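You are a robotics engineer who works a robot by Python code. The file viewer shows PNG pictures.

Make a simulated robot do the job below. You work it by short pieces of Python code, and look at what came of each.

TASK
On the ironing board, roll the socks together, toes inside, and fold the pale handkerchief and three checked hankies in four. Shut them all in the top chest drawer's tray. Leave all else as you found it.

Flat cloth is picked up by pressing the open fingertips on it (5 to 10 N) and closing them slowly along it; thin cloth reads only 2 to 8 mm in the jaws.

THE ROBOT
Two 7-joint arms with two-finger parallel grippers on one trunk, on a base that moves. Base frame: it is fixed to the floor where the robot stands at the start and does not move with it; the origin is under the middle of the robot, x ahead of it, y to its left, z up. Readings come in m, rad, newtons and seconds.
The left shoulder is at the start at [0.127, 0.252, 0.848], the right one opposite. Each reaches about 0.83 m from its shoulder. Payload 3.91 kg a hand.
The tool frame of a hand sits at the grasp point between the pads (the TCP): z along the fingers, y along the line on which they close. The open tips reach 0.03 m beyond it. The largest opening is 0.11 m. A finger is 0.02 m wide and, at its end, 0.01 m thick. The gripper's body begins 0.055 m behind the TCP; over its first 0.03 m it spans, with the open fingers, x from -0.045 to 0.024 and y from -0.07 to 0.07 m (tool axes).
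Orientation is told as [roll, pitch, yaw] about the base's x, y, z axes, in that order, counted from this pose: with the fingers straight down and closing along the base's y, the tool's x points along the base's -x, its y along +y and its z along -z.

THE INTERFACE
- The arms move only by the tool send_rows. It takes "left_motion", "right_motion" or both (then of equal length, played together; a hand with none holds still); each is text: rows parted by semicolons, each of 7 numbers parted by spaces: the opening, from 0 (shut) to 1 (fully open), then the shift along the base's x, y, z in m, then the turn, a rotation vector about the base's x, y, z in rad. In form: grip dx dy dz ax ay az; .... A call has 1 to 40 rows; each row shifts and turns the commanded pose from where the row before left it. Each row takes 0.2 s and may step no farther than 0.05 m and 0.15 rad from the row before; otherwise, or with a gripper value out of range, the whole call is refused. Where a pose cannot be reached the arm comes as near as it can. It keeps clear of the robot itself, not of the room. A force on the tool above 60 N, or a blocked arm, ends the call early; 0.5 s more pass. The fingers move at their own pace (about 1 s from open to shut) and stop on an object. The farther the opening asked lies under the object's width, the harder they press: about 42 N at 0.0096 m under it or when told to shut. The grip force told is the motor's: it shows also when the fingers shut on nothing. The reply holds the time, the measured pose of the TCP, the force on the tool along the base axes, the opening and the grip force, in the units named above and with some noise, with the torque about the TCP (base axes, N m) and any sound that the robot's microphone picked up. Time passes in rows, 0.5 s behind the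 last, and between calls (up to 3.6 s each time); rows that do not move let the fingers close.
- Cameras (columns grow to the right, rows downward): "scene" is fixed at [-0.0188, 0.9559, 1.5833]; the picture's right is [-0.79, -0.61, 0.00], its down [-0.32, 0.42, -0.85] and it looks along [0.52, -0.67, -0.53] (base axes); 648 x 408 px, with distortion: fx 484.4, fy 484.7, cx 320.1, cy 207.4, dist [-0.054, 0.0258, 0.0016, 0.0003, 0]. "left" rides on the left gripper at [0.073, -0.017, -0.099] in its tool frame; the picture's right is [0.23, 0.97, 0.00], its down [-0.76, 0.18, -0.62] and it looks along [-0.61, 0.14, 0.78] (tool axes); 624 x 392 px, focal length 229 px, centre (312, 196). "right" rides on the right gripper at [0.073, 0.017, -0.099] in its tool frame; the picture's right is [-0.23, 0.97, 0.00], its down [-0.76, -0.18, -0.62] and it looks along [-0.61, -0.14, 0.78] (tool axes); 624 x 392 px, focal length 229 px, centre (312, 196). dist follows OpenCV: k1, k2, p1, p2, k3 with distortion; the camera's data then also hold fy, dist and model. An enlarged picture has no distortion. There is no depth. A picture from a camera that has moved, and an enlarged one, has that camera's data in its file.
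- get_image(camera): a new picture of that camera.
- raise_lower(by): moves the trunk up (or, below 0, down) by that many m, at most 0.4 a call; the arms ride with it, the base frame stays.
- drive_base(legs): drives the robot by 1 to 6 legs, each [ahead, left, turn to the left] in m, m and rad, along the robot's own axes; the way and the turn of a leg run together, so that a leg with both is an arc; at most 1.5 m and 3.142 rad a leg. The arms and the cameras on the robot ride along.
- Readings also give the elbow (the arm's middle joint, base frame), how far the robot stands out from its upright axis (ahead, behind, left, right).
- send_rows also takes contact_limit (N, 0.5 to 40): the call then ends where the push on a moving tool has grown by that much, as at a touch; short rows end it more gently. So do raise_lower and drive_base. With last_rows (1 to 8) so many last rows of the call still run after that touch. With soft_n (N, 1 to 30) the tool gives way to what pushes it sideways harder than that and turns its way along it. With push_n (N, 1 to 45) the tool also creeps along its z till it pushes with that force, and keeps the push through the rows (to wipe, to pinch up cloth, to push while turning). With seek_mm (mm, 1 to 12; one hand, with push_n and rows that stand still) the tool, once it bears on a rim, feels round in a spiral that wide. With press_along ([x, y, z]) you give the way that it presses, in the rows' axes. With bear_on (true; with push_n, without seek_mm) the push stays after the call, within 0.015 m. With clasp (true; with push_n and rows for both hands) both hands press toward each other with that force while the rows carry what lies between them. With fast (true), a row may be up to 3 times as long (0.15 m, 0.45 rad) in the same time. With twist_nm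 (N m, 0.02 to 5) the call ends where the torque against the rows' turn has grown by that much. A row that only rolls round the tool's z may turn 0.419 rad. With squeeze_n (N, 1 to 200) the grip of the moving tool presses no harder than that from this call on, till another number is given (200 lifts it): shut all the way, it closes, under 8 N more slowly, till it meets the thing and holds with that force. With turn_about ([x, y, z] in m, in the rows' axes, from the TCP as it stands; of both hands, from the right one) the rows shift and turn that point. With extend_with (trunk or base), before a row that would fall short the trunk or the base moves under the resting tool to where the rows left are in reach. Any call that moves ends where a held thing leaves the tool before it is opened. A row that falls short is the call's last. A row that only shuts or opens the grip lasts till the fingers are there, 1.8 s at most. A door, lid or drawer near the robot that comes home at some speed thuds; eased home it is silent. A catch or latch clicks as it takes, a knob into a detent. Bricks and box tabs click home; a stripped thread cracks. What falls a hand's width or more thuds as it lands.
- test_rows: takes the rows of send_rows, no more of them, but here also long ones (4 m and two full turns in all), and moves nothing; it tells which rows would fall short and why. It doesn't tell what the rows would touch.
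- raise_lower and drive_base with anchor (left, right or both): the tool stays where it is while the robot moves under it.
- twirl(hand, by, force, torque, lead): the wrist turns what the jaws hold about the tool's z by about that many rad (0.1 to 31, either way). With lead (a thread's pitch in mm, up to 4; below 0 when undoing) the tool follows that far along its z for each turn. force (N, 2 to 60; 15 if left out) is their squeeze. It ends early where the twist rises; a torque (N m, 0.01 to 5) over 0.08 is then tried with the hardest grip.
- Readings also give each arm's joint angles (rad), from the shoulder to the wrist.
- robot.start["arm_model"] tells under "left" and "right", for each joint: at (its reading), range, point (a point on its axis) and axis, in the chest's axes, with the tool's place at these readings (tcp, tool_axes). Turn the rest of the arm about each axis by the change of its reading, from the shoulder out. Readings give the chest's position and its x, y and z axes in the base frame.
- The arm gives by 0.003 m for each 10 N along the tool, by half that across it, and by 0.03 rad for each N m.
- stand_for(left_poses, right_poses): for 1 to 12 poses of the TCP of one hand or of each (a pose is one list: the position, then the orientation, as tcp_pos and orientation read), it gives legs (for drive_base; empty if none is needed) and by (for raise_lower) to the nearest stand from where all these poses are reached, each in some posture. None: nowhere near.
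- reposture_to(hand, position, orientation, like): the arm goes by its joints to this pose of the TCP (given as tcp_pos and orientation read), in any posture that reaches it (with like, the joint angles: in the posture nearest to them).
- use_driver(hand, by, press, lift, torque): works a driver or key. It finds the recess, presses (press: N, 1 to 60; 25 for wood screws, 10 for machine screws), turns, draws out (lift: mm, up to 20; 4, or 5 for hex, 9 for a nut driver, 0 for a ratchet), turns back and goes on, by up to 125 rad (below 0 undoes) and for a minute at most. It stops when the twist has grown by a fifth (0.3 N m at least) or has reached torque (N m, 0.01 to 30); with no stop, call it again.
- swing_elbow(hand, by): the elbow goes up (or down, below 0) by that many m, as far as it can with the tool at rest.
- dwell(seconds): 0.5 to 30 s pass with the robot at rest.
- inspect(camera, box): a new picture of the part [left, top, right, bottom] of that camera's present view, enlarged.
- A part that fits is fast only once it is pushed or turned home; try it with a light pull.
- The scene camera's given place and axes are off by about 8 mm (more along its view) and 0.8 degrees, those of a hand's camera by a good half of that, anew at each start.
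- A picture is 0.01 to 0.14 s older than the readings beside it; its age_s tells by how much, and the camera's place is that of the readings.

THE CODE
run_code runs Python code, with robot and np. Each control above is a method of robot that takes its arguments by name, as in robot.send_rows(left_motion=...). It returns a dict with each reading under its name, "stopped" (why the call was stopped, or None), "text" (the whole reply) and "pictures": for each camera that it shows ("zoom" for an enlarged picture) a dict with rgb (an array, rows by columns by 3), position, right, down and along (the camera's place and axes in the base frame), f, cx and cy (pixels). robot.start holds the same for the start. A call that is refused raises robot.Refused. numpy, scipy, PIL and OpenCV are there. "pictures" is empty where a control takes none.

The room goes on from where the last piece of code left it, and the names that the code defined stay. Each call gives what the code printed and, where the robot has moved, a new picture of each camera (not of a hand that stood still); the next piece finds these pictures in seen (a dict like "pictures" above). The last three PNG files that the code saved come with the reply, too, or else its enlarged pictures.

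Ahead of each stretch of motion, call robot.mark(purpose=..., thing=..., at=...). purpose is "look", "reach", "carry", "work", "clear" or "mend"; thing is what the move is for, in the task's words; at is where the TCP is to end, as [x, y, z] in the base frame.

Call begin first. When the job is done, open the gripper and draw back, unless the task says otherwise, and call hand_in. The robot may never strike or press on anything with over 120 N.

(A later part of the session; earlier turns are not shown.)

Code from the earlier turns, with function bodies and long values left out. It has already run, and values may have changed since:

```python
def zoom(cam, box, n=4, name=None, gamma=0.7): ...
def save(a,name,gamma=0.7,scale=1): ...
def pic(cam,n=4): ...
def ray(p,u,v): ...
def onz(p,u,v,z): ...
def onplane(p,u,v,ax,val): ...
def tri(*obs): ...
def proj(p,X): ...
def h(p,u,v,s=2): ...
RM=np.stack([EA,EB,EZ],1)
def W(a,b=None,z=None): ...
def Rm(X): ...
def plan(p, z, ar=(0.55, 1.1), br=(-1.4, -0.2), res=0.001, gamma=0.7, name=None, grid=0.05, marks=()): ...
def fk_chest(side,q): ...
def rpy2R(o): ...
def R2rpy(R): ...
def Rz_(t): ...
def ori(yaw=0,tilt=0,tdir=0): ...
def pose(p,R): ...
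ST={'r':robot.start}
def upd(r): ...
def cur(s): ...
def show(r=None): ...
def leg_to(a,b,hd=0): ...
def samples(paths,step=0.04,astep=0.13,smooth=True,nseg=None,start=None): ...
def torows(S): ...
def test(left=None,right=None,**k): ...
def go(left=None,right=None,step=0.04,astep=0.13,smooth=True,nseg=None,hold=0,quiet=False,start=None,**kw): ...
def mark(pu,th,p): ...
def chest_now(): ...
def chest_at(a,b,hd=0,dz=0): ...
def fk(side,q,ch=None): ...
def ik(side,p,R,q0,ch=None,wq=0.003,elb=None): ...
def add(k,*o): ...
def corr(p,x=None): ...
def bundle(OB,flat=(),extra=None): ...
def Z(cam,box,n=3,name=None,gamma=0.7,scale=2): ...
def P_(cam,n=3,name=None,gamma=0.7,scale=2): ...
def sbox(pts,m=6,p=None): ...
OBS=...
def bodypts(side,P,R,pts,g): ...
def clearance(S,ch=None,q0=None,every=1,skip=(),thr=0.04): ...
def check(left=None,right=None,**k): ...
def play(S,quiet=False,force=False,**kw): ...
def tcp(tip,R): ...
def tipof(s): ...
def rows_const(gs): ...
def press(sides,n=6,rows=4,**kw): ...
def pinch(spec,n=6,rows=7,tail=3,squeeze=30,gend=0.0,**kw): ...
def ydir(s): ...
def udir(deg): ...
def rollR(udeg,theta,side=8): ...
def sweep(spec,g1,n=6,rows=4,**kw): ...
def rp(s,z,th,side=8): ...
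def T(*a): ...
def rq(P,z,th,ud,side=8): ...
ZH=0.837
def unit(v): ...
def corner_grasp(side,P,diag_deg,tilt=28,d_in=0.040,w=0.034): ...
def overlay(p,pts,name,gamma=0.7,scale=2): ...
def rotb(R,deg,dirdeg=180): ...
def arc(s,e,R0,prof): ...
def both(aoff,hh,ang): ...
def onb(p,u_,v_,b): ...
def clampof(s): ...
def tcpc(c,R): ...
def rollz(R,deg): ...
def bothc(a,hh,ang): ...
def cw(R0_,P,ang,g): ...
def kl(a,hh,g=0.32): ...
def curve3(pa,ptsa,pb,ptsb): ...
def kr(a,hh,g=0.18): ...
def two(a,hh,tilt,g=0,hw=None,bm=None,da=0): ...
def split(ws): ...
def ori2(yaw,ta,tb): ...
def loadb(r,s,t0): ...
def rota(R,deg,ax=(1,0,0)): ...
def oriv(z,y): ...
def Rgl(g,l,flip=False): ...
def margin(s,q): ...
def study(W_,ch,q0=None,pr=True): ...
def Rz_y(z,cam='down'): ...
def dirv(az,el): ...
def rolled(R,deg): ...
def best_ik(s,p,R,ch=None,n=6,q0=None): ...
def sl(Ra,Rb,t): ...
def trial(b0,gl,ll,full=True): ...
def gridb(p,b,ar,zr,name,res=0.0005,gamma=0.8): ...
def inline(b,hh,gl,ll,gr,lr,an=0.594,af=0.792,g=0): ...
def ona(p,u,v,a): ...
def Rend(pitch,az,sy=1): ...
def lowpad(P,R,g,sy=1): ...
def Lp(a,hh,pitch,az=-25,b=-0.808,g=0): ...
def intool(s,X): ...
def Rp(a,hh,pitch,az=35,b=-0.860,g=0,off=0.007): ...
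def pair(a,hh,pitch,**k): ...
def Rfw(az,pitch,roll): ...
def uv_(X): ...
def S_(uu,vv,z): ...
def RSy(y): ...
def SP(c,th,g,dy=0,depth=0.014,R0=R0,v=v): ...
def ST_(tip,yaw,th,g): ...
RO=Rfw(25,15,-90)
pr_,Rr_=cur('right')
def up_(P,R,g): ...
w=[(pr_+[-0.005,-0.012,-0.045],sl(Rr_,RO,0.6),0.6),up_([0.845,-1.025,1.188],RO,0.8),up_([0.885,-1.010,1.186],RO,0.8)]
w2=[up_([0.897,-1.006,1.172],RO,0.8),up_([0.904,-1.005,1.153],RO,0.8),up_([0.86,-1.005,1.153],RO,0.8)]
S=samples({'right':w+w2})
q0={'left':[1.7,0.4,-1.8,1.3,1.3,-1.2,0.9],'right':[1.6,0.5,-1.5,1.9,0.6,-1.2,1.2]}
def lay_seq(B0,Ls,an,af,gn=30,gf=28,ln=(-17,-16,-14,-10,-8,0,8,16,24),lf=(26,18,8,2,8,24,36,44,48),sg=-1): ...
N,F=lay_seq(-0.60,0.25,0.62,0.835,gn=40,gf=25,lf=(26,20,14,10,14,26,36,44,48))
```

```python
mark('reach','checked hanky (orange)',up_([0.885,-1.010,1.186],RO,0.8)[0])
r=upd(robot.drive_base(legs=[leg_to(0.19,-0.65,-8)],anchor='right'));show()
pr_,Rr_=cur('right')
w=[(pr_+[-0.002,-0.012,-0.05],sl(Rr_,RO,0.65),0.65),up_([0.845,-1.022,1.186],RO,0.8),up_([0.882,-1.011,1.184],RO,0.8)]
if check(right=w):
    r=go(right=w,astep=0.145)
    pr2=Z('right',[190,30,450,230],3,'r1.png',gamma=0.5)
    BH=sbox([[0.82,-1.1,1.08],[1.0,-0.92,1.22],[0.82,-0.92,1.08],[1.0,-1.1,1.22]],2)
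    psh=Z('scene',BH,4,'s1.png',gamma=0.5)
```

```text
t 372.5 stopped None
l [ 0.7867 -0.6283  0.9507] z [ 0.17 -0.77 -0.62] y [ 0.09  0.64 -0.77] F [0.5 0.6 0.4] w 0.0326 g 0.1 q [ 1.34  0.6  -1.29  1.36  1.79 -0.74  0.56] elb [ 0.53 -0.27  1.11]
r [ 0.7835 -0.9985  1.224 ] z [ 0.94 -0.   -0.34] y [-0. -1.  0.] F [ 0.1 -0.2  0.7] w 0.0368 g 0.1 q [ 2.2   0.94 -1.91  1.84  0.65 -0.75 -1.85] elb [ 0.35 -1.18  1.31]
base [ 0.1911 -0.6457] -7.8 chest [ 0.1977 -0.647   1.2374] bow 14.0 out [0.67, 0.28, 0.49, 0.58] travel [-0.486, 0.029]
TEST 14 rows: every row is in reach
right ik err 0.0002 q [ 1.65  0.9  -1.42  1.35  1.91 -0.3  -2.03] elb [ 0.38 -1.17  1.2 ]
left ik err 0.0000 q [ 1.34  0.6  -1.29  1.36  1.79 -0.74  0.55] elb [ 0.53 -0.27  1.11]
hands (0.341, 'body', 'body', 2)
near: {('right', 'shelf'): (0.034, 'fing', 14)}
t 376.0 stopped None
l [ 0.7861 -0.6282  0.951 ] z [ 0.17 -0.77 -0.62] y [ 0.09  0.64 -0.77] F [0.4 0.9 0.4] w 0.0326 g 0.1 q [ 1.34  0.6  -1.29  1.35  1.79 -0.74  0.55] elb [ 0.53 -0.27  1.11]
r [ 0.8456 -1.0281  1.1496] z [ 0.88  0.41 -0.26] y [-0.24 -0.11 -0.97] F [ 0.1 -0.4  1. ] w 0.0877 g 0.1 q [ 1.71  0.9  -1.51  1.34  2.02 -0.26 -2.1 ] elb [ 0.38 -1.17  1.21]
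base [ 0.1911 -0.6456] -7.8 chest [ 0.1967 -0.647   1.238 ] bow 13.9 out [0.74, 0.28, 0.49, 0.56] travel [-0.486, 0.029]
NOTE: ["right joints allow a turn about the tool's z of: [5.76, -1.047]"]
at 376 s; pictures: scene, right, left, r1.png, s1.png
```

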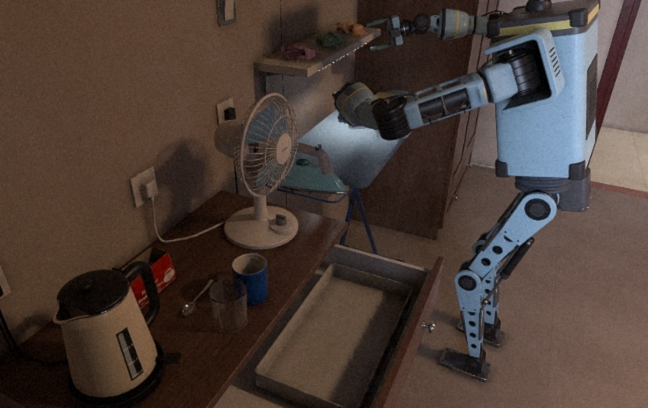

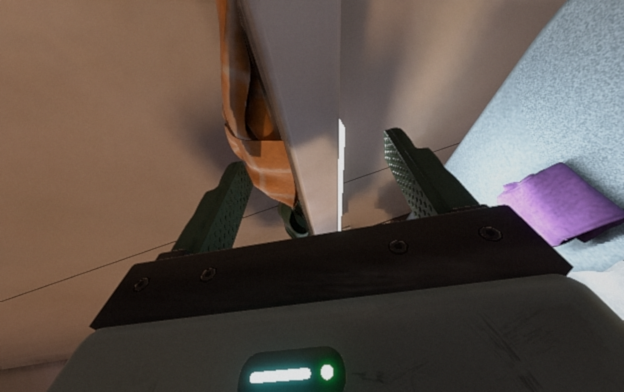

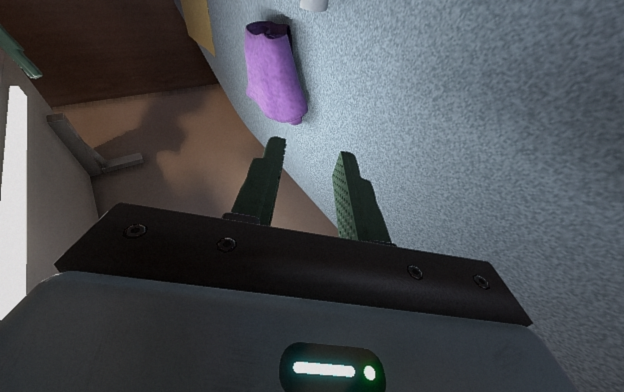

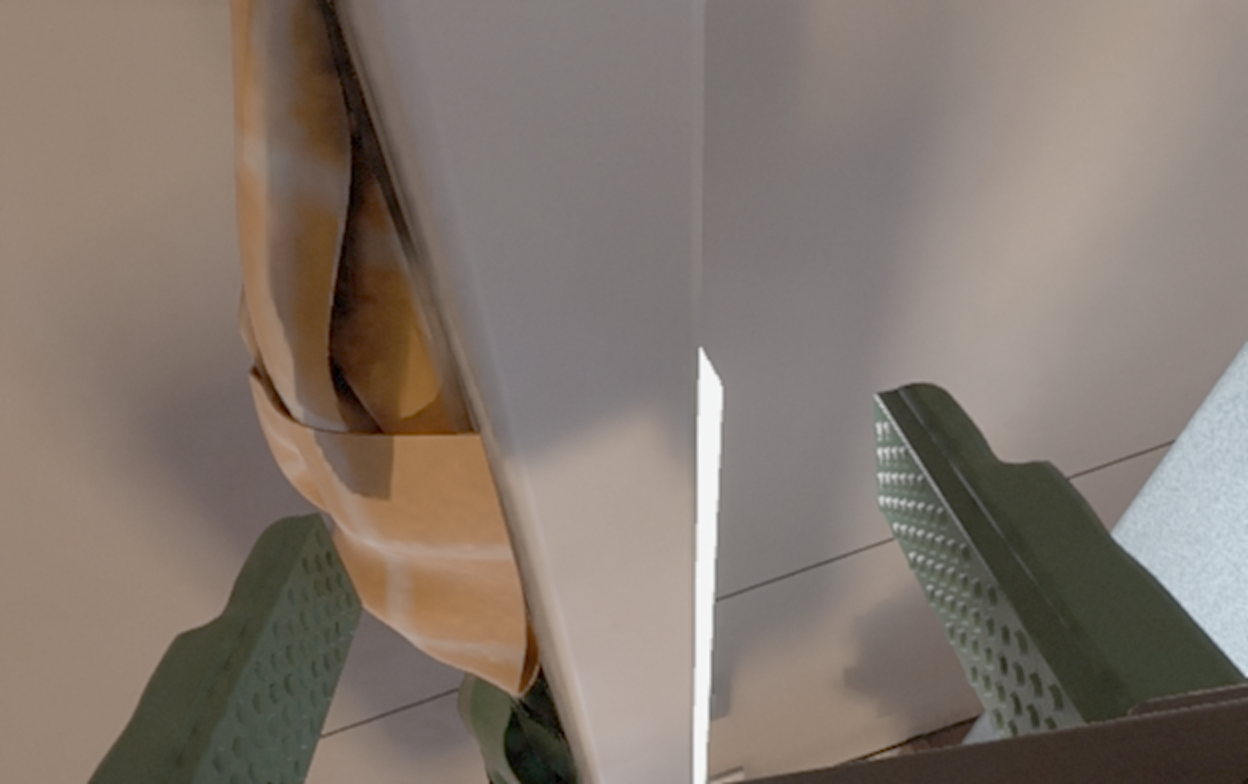

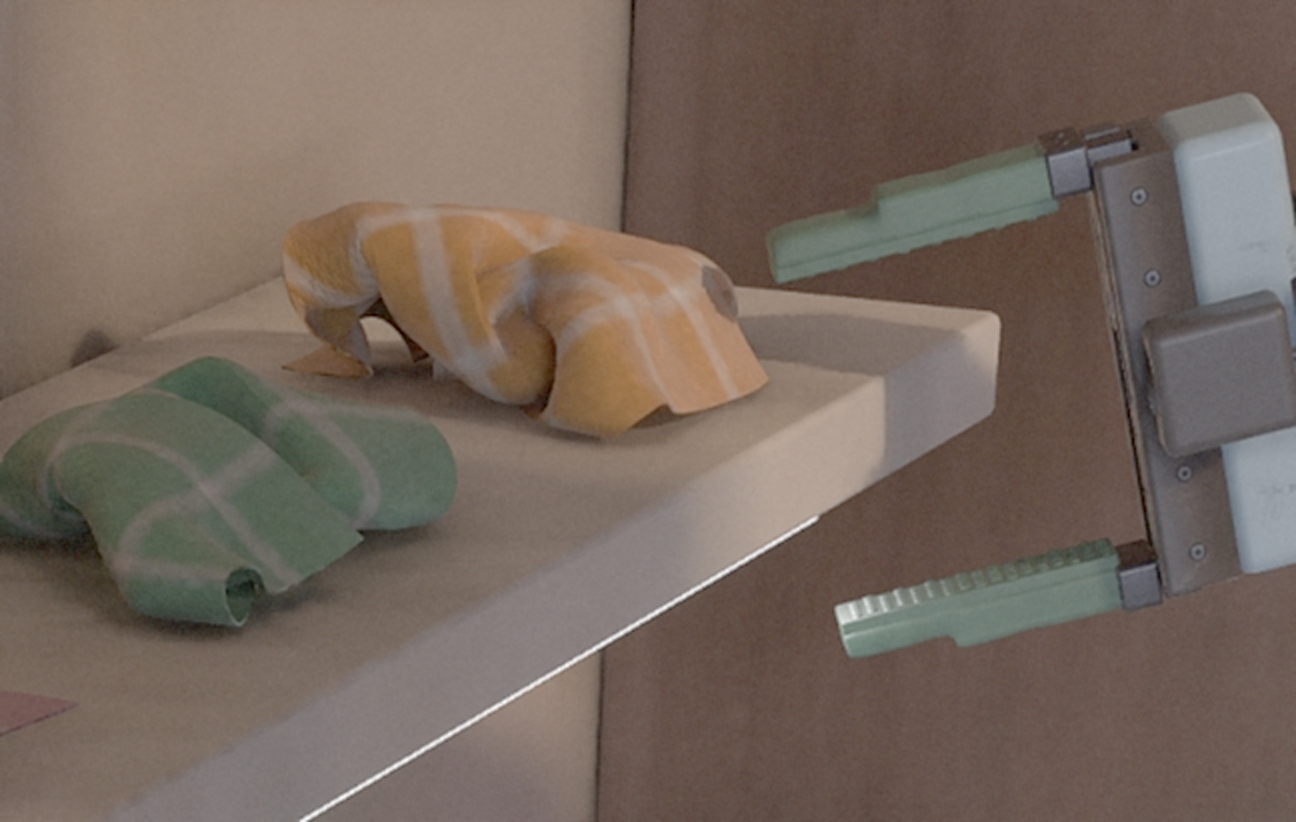

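```python
w=[up_([0.894,-1.007,1.177],RO,0.8),up_([0.903,-1.006,1.166],RO,0.8),up_([0.907,-1.006,1.155],RO,0.8),up_([0.907,-1.006,1.146],RO,0.8)]
mark('reach','checked hanky (orange)',w[-1][0])
r=go(right=w,step=0.005,contact_limit=2.0)
def padtip(s,sy):
    p,R=cur(s);return p+(RM.T@R)@[0,sy*ST['r'][s+'_width']/2,0.03]
print(padtip('right',-1))
pr2=Z('right',[190,30,450,230],3,'r1.png',gamma=0.5);psh=Z('scene',BH,4,'s1.png',gamma=0.5)
```

```text
t 378.6 stopped stopped in row 10 (right hand): the force on the tool changed by as much as was asked; the commanded pose now lies on the row's line, as far along as the tool got
l [ 0.786  -0.6283  0.9509] z [ 0.17 -0.77 -0.62] y [ 0.09  0.64 -0.77] F [0.3 1.  0.6] w 0.0326 g 0.1 q [ 1.34  0.6  -1.29  1.35  1.79 -0.74  0.55] elb [ 0.53 -0.27  1.11]
r [ 0.8701 -1.0224  1.1235] z [ 0.88  0.41 -0.25] y [-0.23 -0.11 -0.97] F [ 0.  -0.7  2.4] w 0.088 g 0.4 q [ 1.6   0.8  -1.38  1.2   2.06 -0.3  -2.24] elb [ 0.4  -1.15  1.18]
base [ 0.1911 -0.6456] -7.8 chest [ 0.1966 -0.6469  1.2379] bow 13.9 out [0.77, 0.28, 0.49, 0.54] travel [-0.486, 0.028]
NOTE: ["right joints allow a turn about the tool's z of: [5.76, -0.873]", "stopped in row 10 (right hand): the force on the tool changed by as much as was asked; the commanded pose now lies on the row's line, as far along as the tool got"]
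[ 0.9066 -1.0054  1.1584]
at 379 s; pictures: scene, right, r1.png, s1.png
```

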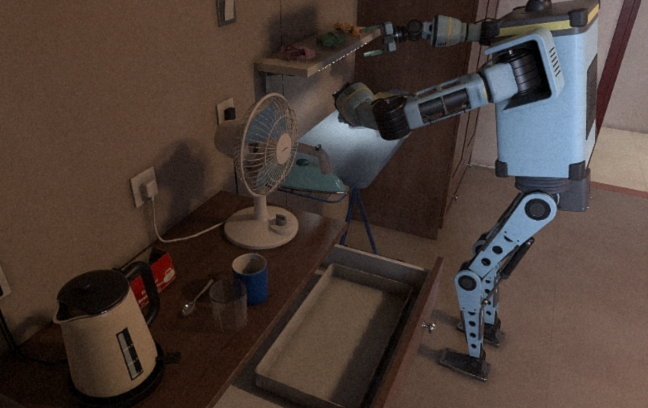

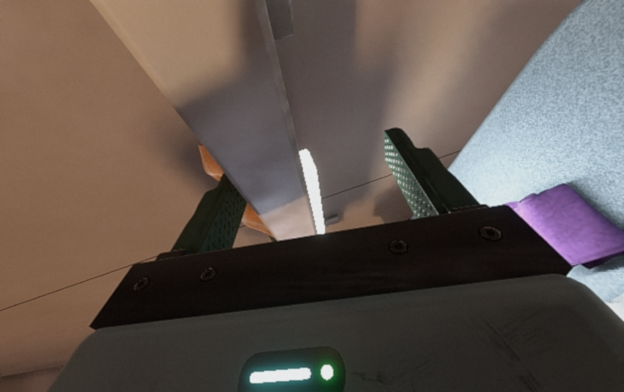

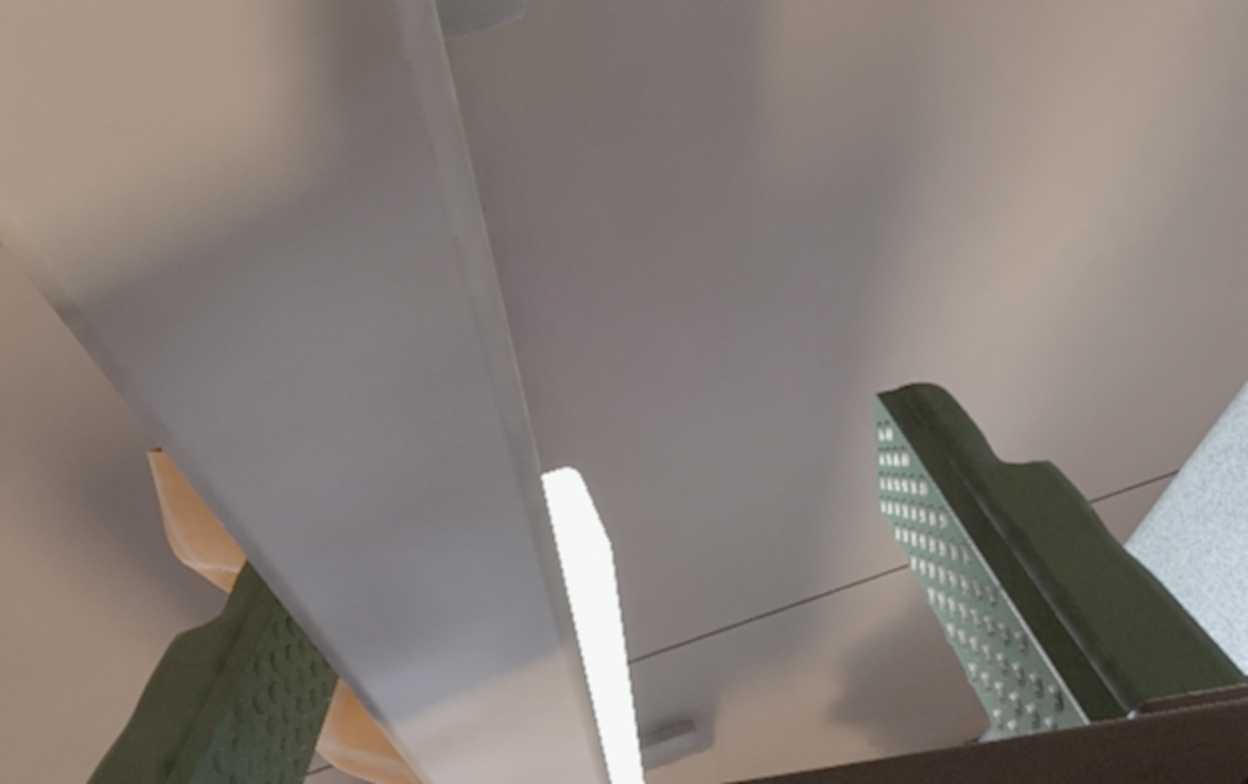

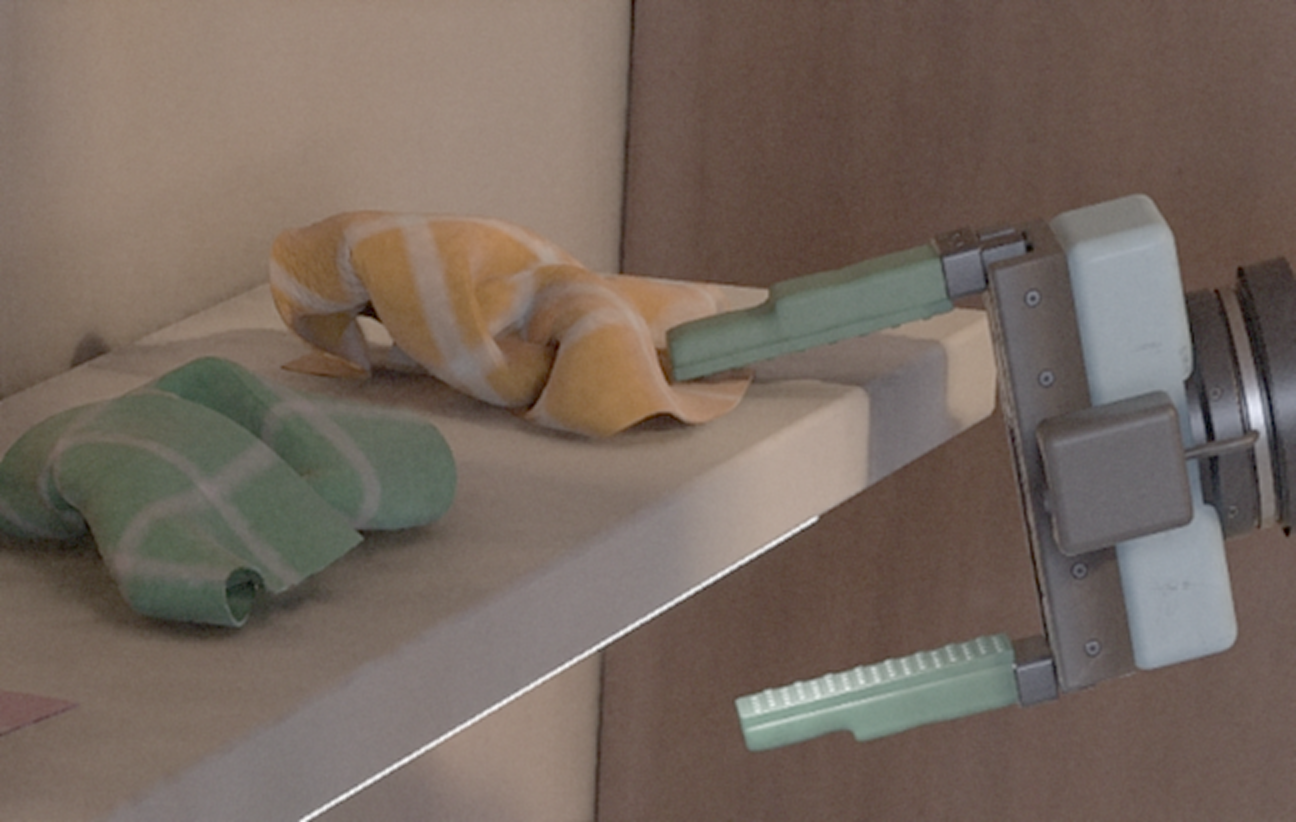

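```python
mark('work','checked hanky (orange)',up_([0.866,-1.006,1.156],RO,0.8)[0])
d=W(np.array([-0.041,0,0]))/7
r=upd(robot.send_rows(right_motion=';'.join(['0.8 %.5f %.5f 0 0 0 0'%(d[0],d[1])]*7),push_n=2.5,press_along=[0,0,-1]));show()
print(padtip('right',-1))
pr2=Z('right',[190,30,450,230],3,'r1.png',gamma=0.5);psh=Z('scene',BH,4,'s1.png',gamma=0.5)
```

```text
t 380.4 stopped None
l [ 0.786  -0.6281  0.9509] z [ 0.17 -0.77 -0.62] y [ 0.09  0.64 -0.77] F [0.3 1.  0.5] w 0.0326 g 0.0 q [ 1.34  0.6  -1.29  1.35  1.79 -0.74  0.55] elb [ 0.53 -0.27  1.11]
r [ 0.8297 -1.023   1.1232] z [ 0.88  0.41 -0.26] y [-0.23 -0.11 -0.97] F [ 0.5 -0.   2. ] w 0.088 g 0.6 q [ 1.66  0.94 -1.52  1.42  1.94 -0.19 -2.04] elb [ 0.37 -1.18  1.2 ]
base [ 0.1911 -0.6456] -7.8 chest [ 0.1966 -0.6469  1.2379] bow 13.9 out [0.73, 0.28, 0.49, 0.57] travel [-0.486, 0.028]
NOTE: ["right joints allow a turn about the tool's z of: [5.76, -1.047]"]
[ 0.8663 -1.0061  1.158 ]
at 380 s; pictures: scene, right, r1.png, s1.png
```

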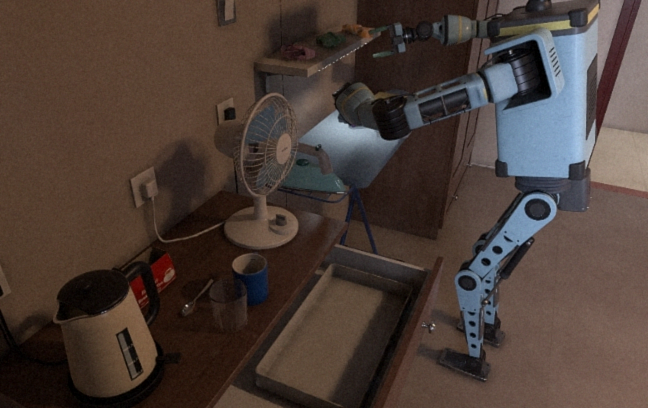

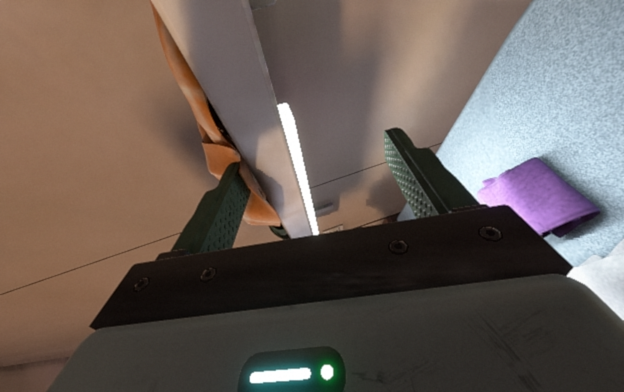

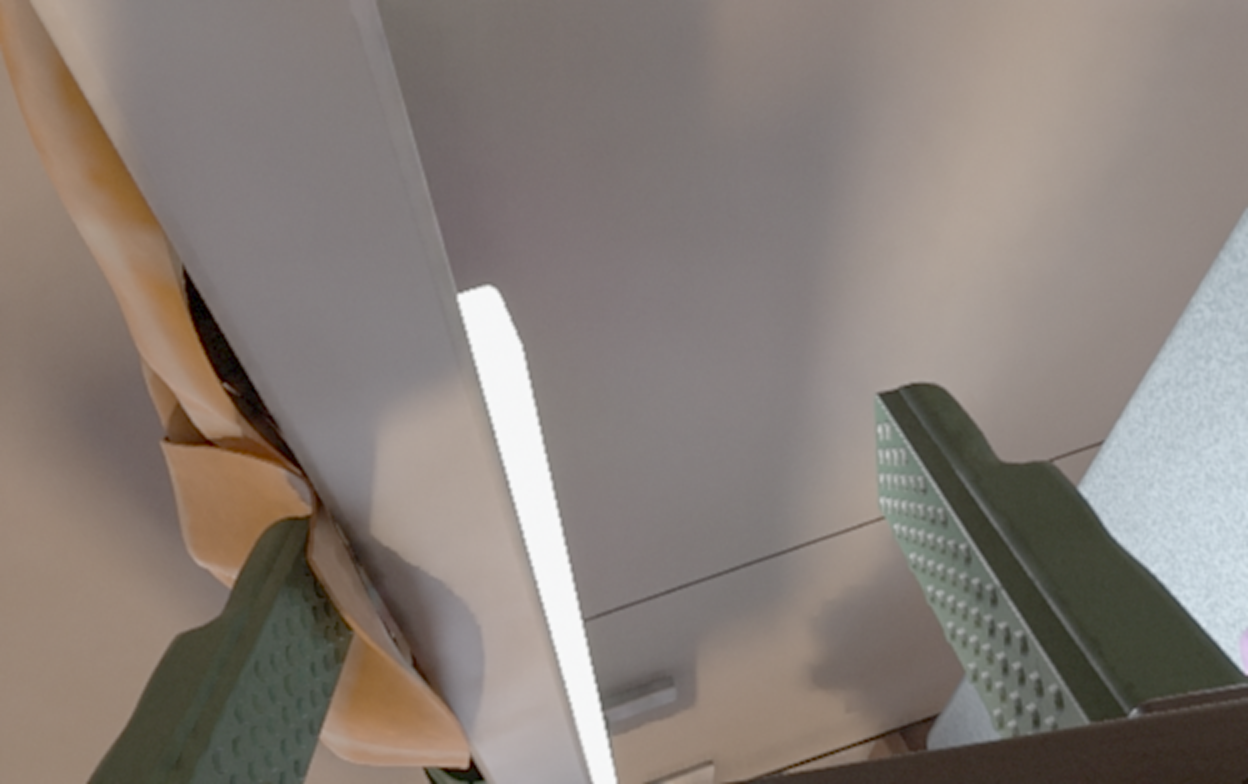

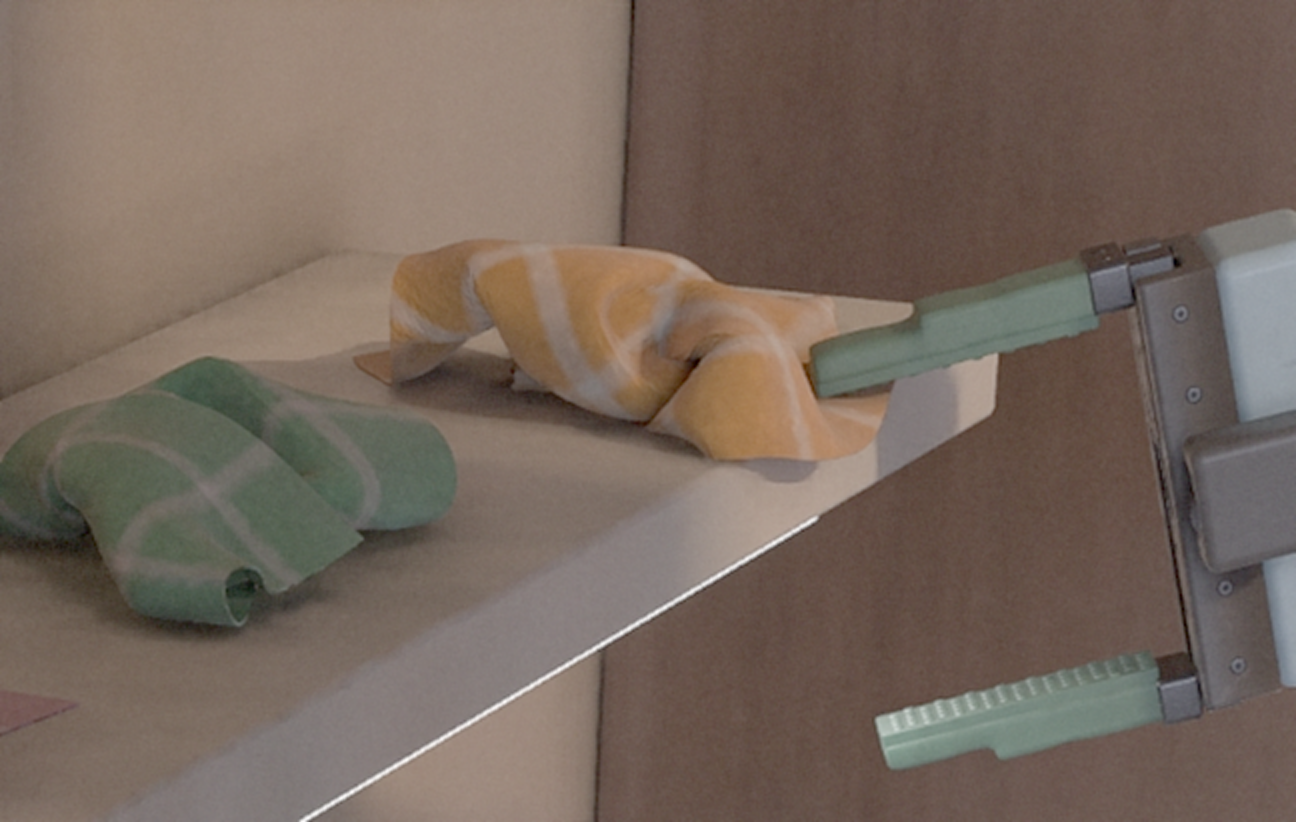

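```python
pr4=Z('right',[225,125,305,235],5,'r2.png',gamma=0.5)
print(T(h(pr2,310,545),h(psh,888,394)))
curve3(psh,[(880,432),(860,450),(820,460)],pr2,[(310,545),(340,610),(380,650),(420,690),(468,755)])
# shelf edges
for (x,y) in [(120,150),(320,500),(465,750)]:
    print('top',[Rm(onz(pr2,x/2,y/2,z)) for z in (1.153,1.157)])
for (x,y) in [(385,20),(500,420),(588,770)]:
    print('bottom',ona(pr2,x/2,y/2,0.862))
print(Rm(pr2['position']))
```

```text
(array([ 0.8527, -1.0302,  1.153 ]), [0.0005, 0.0005])
(880, 432) (array([ 0.8438, -0.9989,  1.1495]), [0.0, 0.0])
(860, 450) (array([ 0.8429, -0.9809,  1.1486]), [0.0, 0.0])
(820, 460) (array([ 0.8471, -0.9618,  1.1493]), [0.0, 0.0])
top [array([ 0.8751, -1.0726,  1.153 ]), array([ 0.8939, -1.0627,  1.157 ])]
top [array([ 0.8697, -1.0189,  1.153 ]), array([ 0.8875, -0.9992,  1.157 ])]
top [array([ 0.8628, -0.9281,  1.153 ]), array([ 0.8794, -0.8917,  1.157 ])]
bottom [ 0.862  -1.0832  1.1237]
bottom [ 0.862  -1.0309  1.1235]
bottom [ 0.862  -0.8885  1.1262]
[ 0.7725 -1.1265  1.1312]
at 380 s; pictures: r2.png
```

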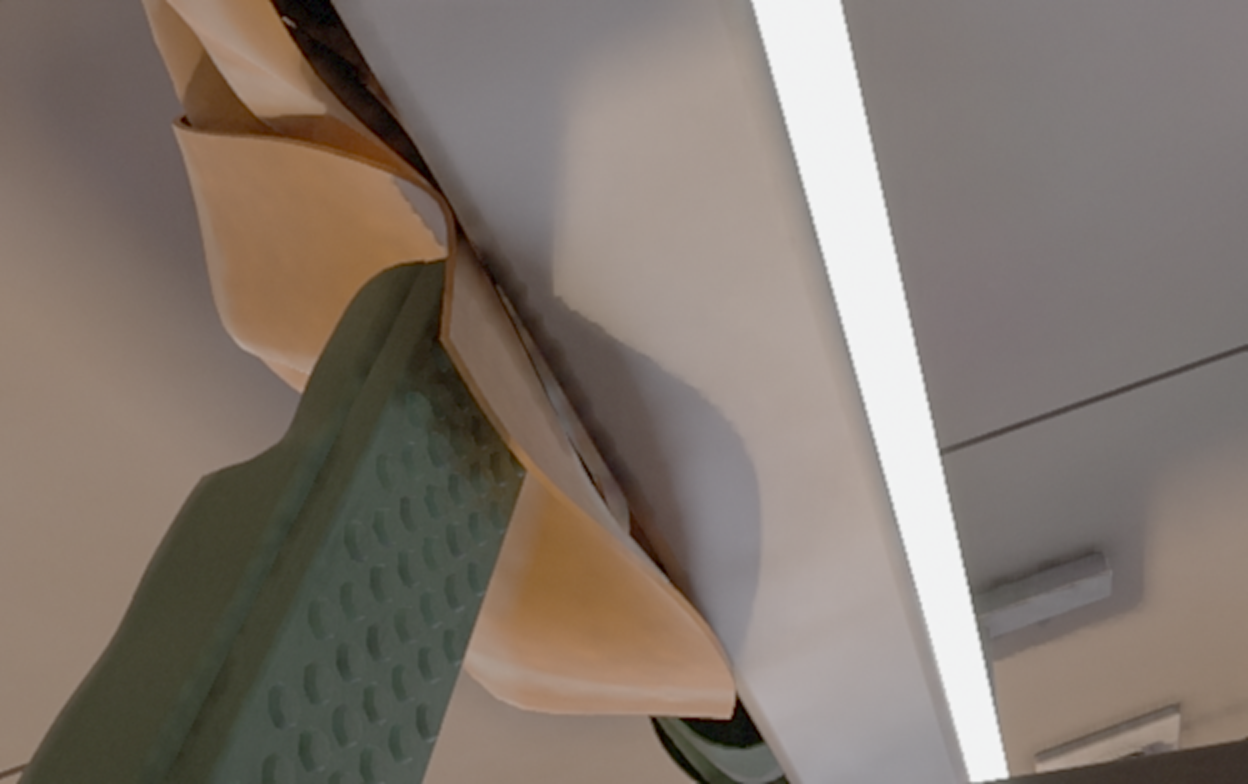

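```python
def lo_(P,R,g): return lowpad(P,R,g,-1)
w=[lo_([0.850,-1.015,1.11],RO,0.56),lo_([0.853,-1.014,1.14],RO,0.33),lo_([0.855,-1.013,1.158],RO,0.23),lo_([0.857,-1.012,1.169],RO,0.21)]
mark('reach','checked hanky (orange)',w[-1][0])
r=go(right=w,nseg=[2,2,2,2],squeeze_n=200)
print(padtip('right',1))
pr2=Z('right',[240,90,400,240],3,'r1.png',gamma=0.5);psh=Z('scene',BH,4,'s1.png',gamma=0.5)
```

```text
t 383.1 stopped None
l [ 0.7862 -0.6282  0.951 ] z [ 0.17 -0.77 -0.62] y [ 0.09  0.64 -0.77] F [0.5 0.7 0.4] w 0.0326 g 0.1 q [ 1.34  0.6  -1.29  1.36  1.79 -0.74  0.56] elb [ 0.53 -0.27  1.11]
r [ 0.8325 -1.0237  1.187 ] z [ 0.87  0.41 -0.26] y [-0.23 -0.11 -0.97] F [-0.1 -0.2  1. ] w 0.0224 g 0.0 q [ 1.83  0.94 -1.58  1.42  1.9  -0.28 -1.91] elb [ 0.37 -1.18  1.24]
base [ 0.1911 -0.6456] -7.8 chest [ 0.1971 -0.6469  1.2375] bow 14.0 out [0.72, 0.28, 0.49, 0.57] travel [-0.486, 0.028]
NOTE: ["right joints allow a turn about the tool's z of: [5.585, -1.047]"]
[ 0.856  -1.0127  1.1684]
at 383 s; pictures: scene, right, r1.png, s1.png
```

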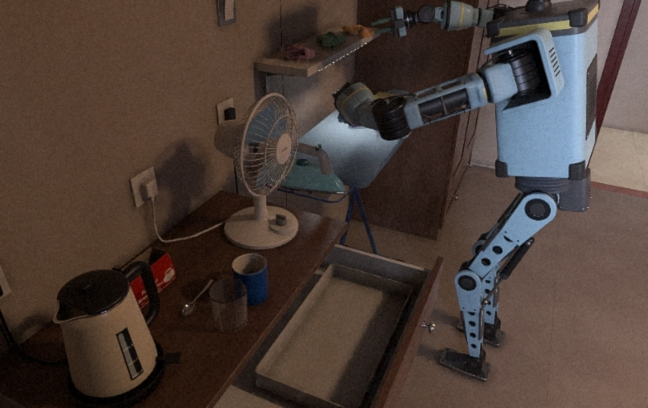

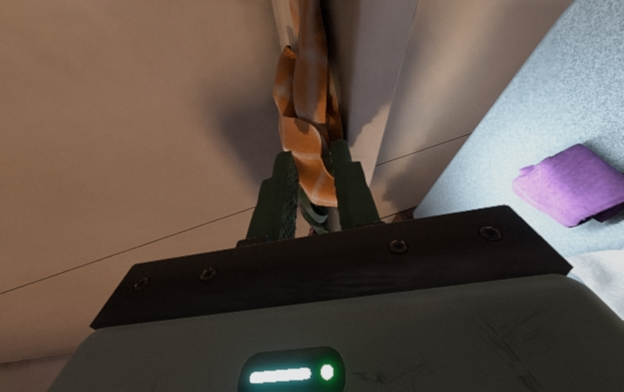

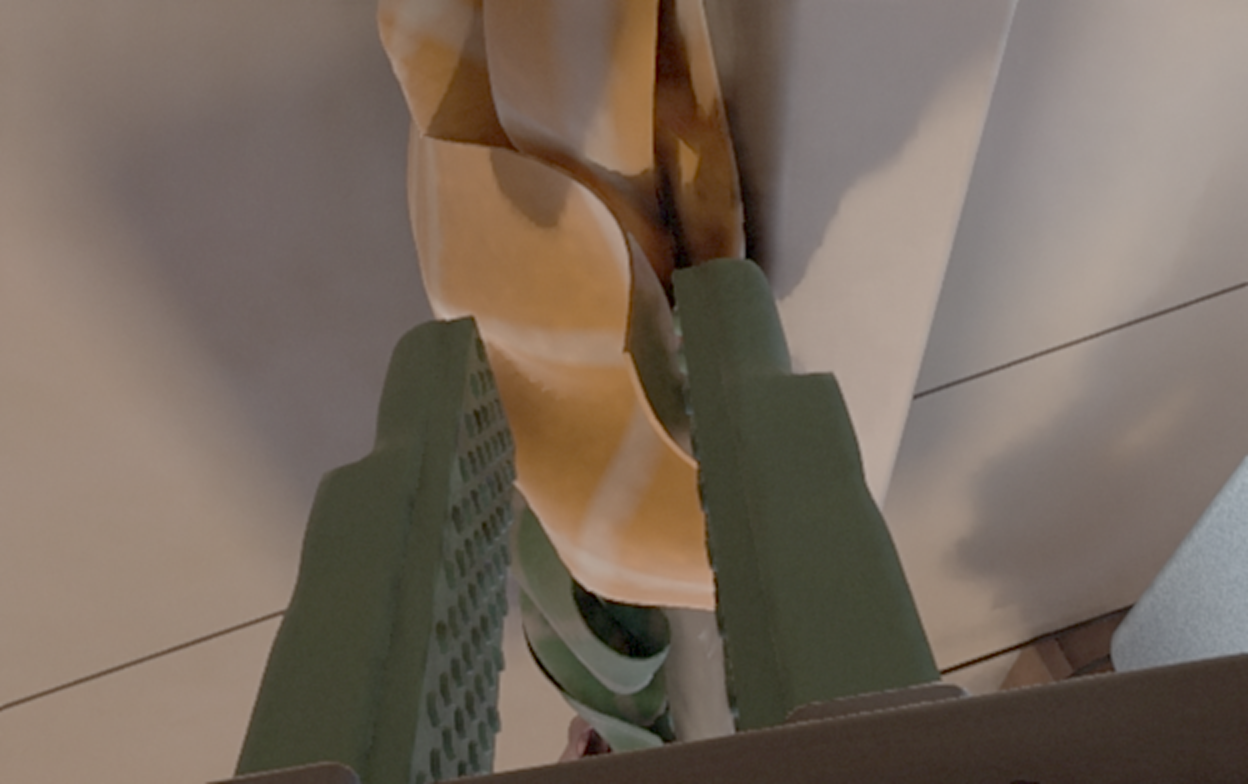

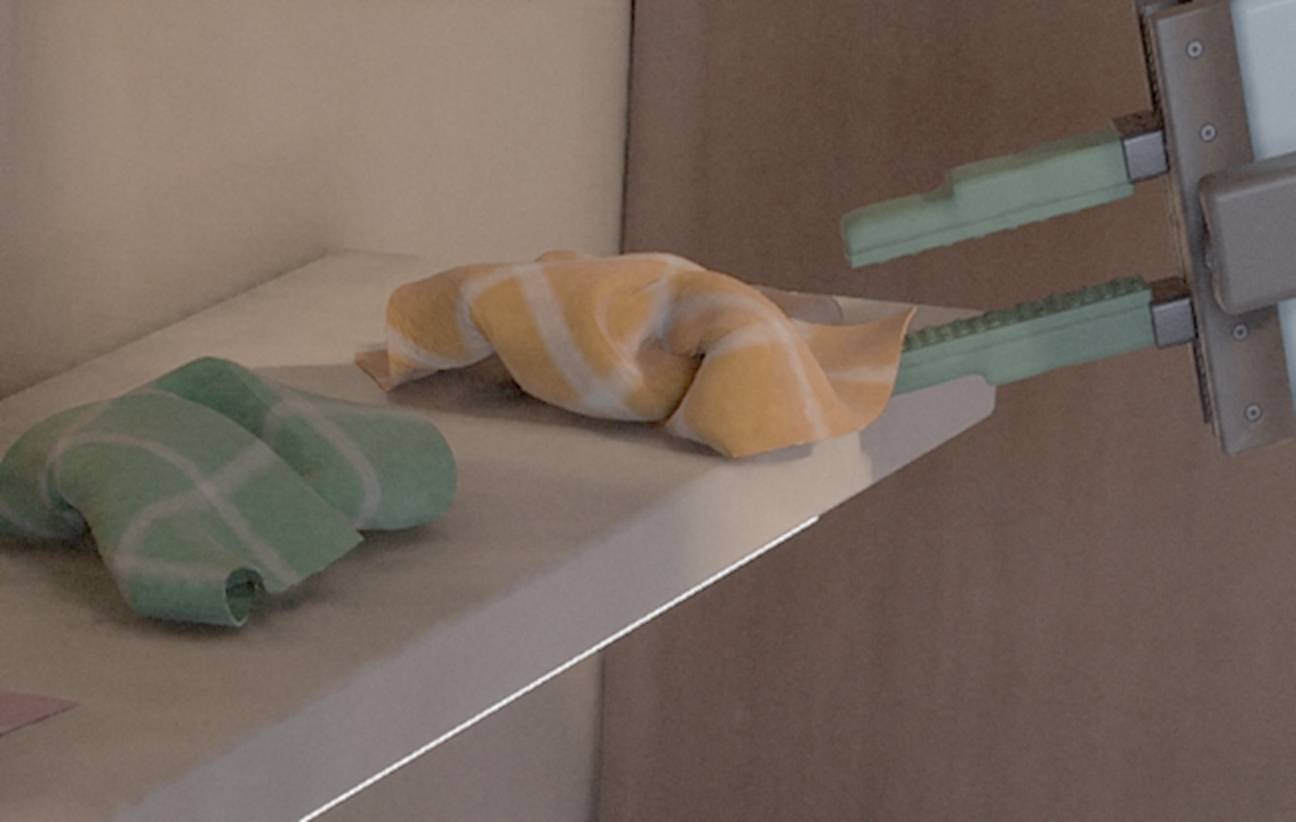

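```python
X=T(h(pr2,625,351),h(psh,915,308));print(X,intool('right',X[0]))
w=[lo_([0.866,-1.011,1.169],RO,0.2),lo_([0.867,-1.011,1.172],RO,0.0)]
r=go(right=w,nseg=[2,2],hold=1,squeeze_n=200)
pr2=Z('right',[240,90,400,240],3,'r1.png',gamma=0.5);psh=Z('scene',BH,4,'s1.png',gamma=0.5)
```

```text
(array([ 0.8466, -1.0295,  1.1752]), [0.0002, 0.0002]) [ 0.0113  0.0087 -0.0169]
t 384.4 stopped None
l [ 0.7862 -0.6282  0.9511] z [ 0.17 -0.77 -0.62] y [ 0.09  0.64 -0.77] F [0.2 1.1 0.7] w 0.0326 g 0.1 q [ 1.34  0.6  -1.29  1.36  1.79 -0.74  0.56] elb [ 0.53 -0.27  1.11]
r [ 0.8403 -1.0229  1.1799] z [ 0.87  0.41 -0.26] y [-0.24 -0.11 -0.97] F [-0.3 -0.3  1. ] w 0.0016 g 42.4 q [ 1.79  0.92 -1.55  1.38  1.91 -0.29 -1.94] elb [ 0.37 -1.17  1.23]
base [ 0.1911 -0.6456] -7.8 chest [ 0.1971 -0.6469  1.2375] bow 14.0 out [0.73, 0.28, 0.49, 0.56] travel [-0.486, 0.028]
NOTE: ["right joints allow a turn about the tool's z of: [5.585, -1.047]"]
at 384 s; pictures: scene, right, r1.png, s1.png
```

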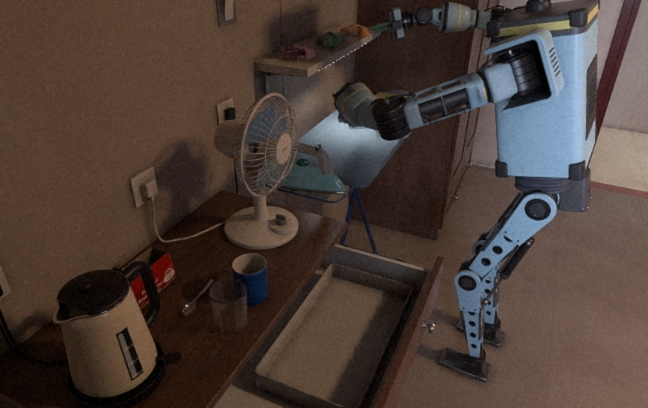

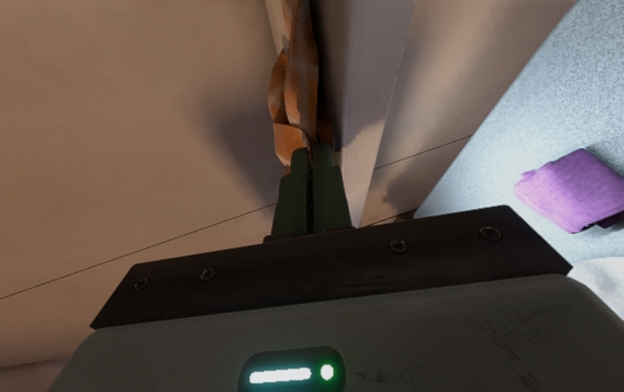

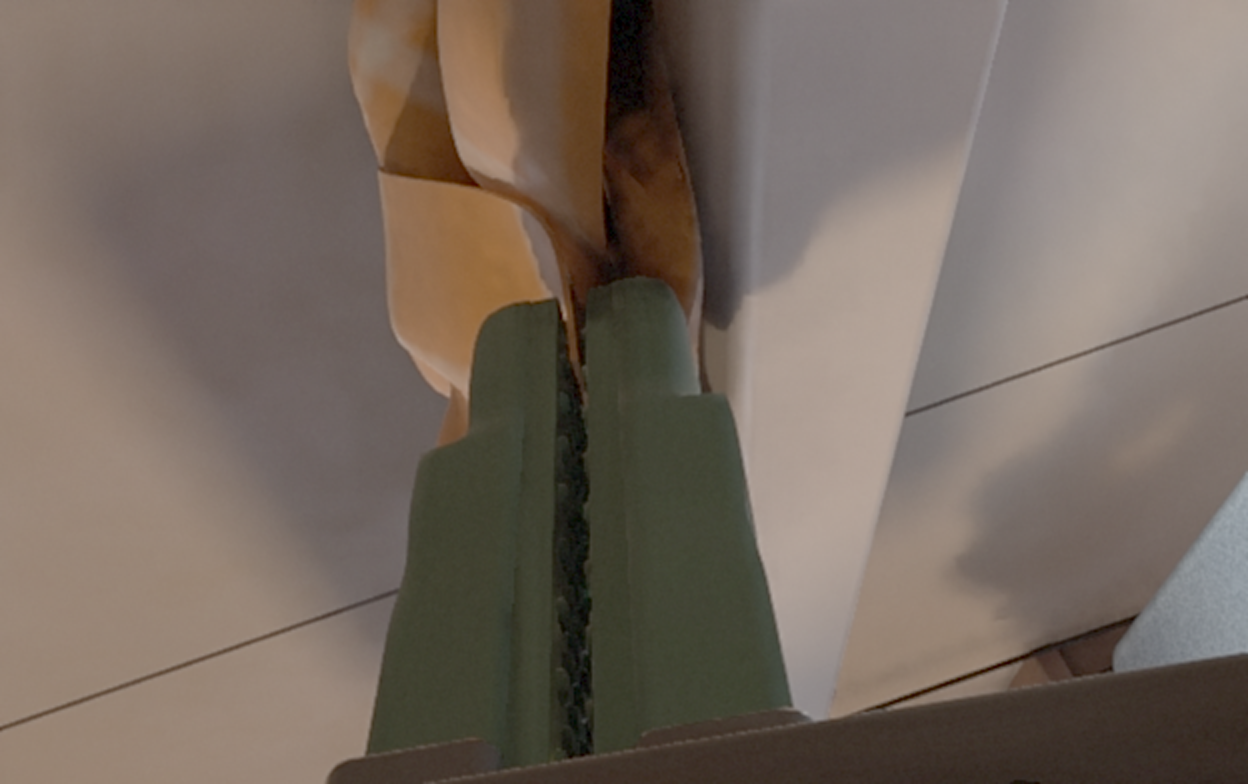

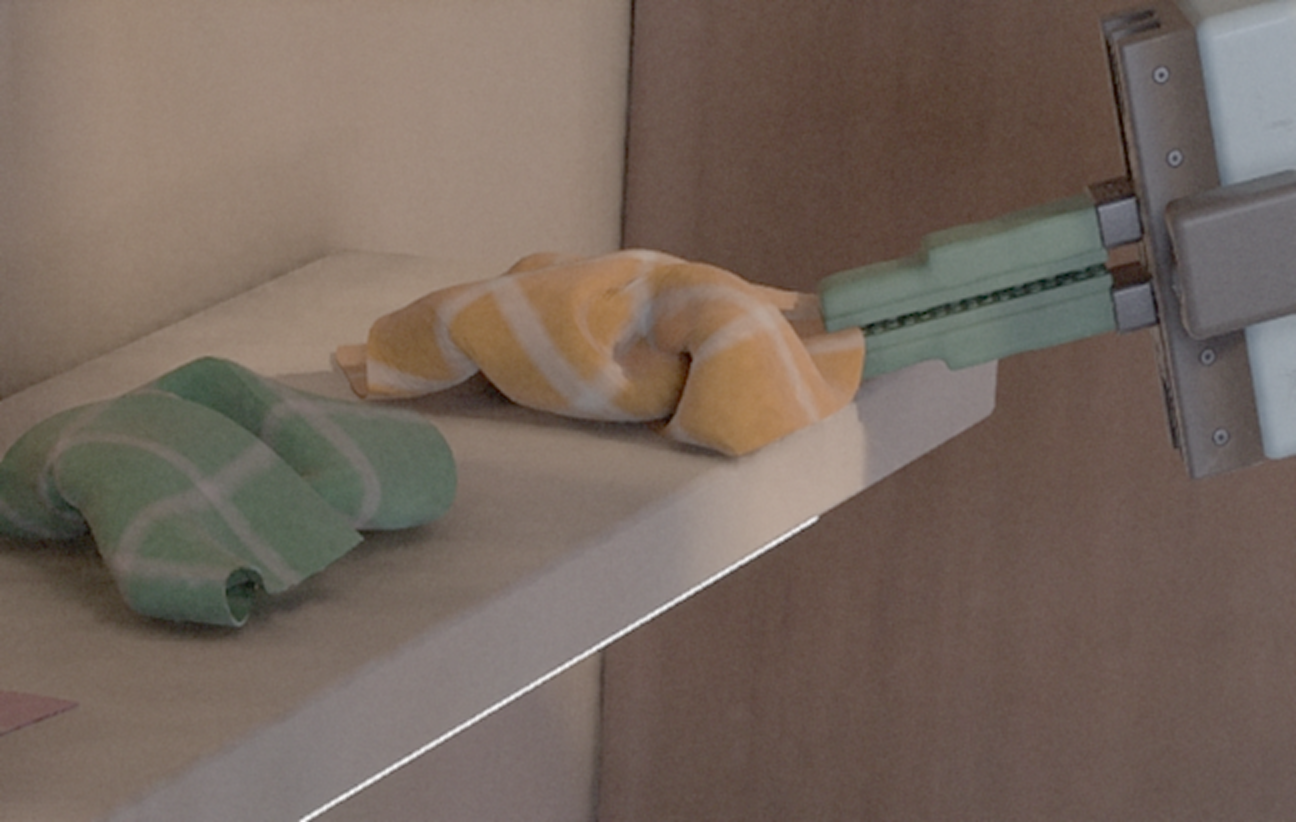

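```python
RH=Rfw(15,50,-90);RLw=Rfw(-80,25,0)
pl_,Rl_=cur('left');pr_,Rr_=cur('right')
WR=[(tcp([0.83,-1.005,1.205],sl(RO,RH,0.2)),sl(RO,RH,0.2),0),(tcp([0.745,-0.97,1.265],sl(RO,RH,0.55)),sl(RO,RH,0.55),0),(tcp([0.70,-0.86,1.28],sl(RO,RH,0.85)),sl(RO,RH,0.85),0),(tcp([0.69,-0.735,1.275],RH),RH,0)]
WL=[(pl_+[-0.015,0.01,0.02],sl(Rl_,RLw,0.2),0.3),(pl_+[-0.05,0.04,0.07],sl(Rl_,RLw,0.55),0.3),(pl_+[-0.085,0.075,0.11],sl(Rl_,RLw,0.85),0.3),(tcp([0.69,-0.565,1.075],RLw),RLw,0.3)]
if check(left=WL,right=WR):
    mark('carry','checked hanky (orange)',WR[-1][0])
    r=go(left=WL,right=WR,step=0.03,astep=0.13,squeeze_n=200)
    BG=sbox([[0.58,-0.85,0.88],[0.8,-0.6,1.28],[0.58,-0.6,0.88],[0.8,-0.85,1.28]],2);BG[1]=max(BG[1],0)
    pz=Z('scene',BG,2,'s0.png',gamma=0.55);pL=P_('left',2,'l0.png',gamma=0.55);pR=P_('right',2,'r0.png',gamma=0.55)
```

```text
TEST 17 rows: every row is in reach
left ik err 0.0000 q [ 1.48  1.12 -1.36  1.94  2.19 -0.6   2.25] elb [ 0.45 -0.14  1.18]
right ik err 0.0001 q [ 2.44  0.44 -1.67  1.8   1.57 -1.22 -0.53] elb [ 0.42 -1.05  1.41]
hands (0.251, 'cam', 'fing', 18)
near: {('right', 'shelf'): (0.024, 'fing', 0)}
t 388.6 stopped None
l [ 0.6851 -0.5392  1.0881] z [ 0.16 -0.89 -0.42] y [-0.98 -0.17  0.  ] F [0.1 0.9 0.6] w 0.0326 g 0.1 q [ 1.46  1.12 -1.33  1.94  2.18 -0.61  2.26] elb [ 0.45 -0.14  1.18]
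r [ 0.6714 -0.7406  1.2978] z [ 0.62  0.17 -0.76] y [-0.74 -0.2  -0.65] F [-0.3 -0.8  0.7] w 0.0016 g 41.6 q [ 2.5   0.44 -1.75  1.8   1.61 -1.15 -0.53] elb [ 0.41 -1.05  1.43]
base [ 0.191  -0.6457] -7.8 chest [ 0.1968 -0.6475  1.2378] bow 13.9 out [0.52, 0.28, 0.61, 0.43] travel [-0.486, 0.028]
NOTE: ["left joints allow a turn about the tool's z of: [5.411, -1.222]", "right joints allow a turn about the tool's z of: [3.491, -2.443]"]
at 391 s; pictures: scene, right, left, s0.png, l0.png, r0.png
```

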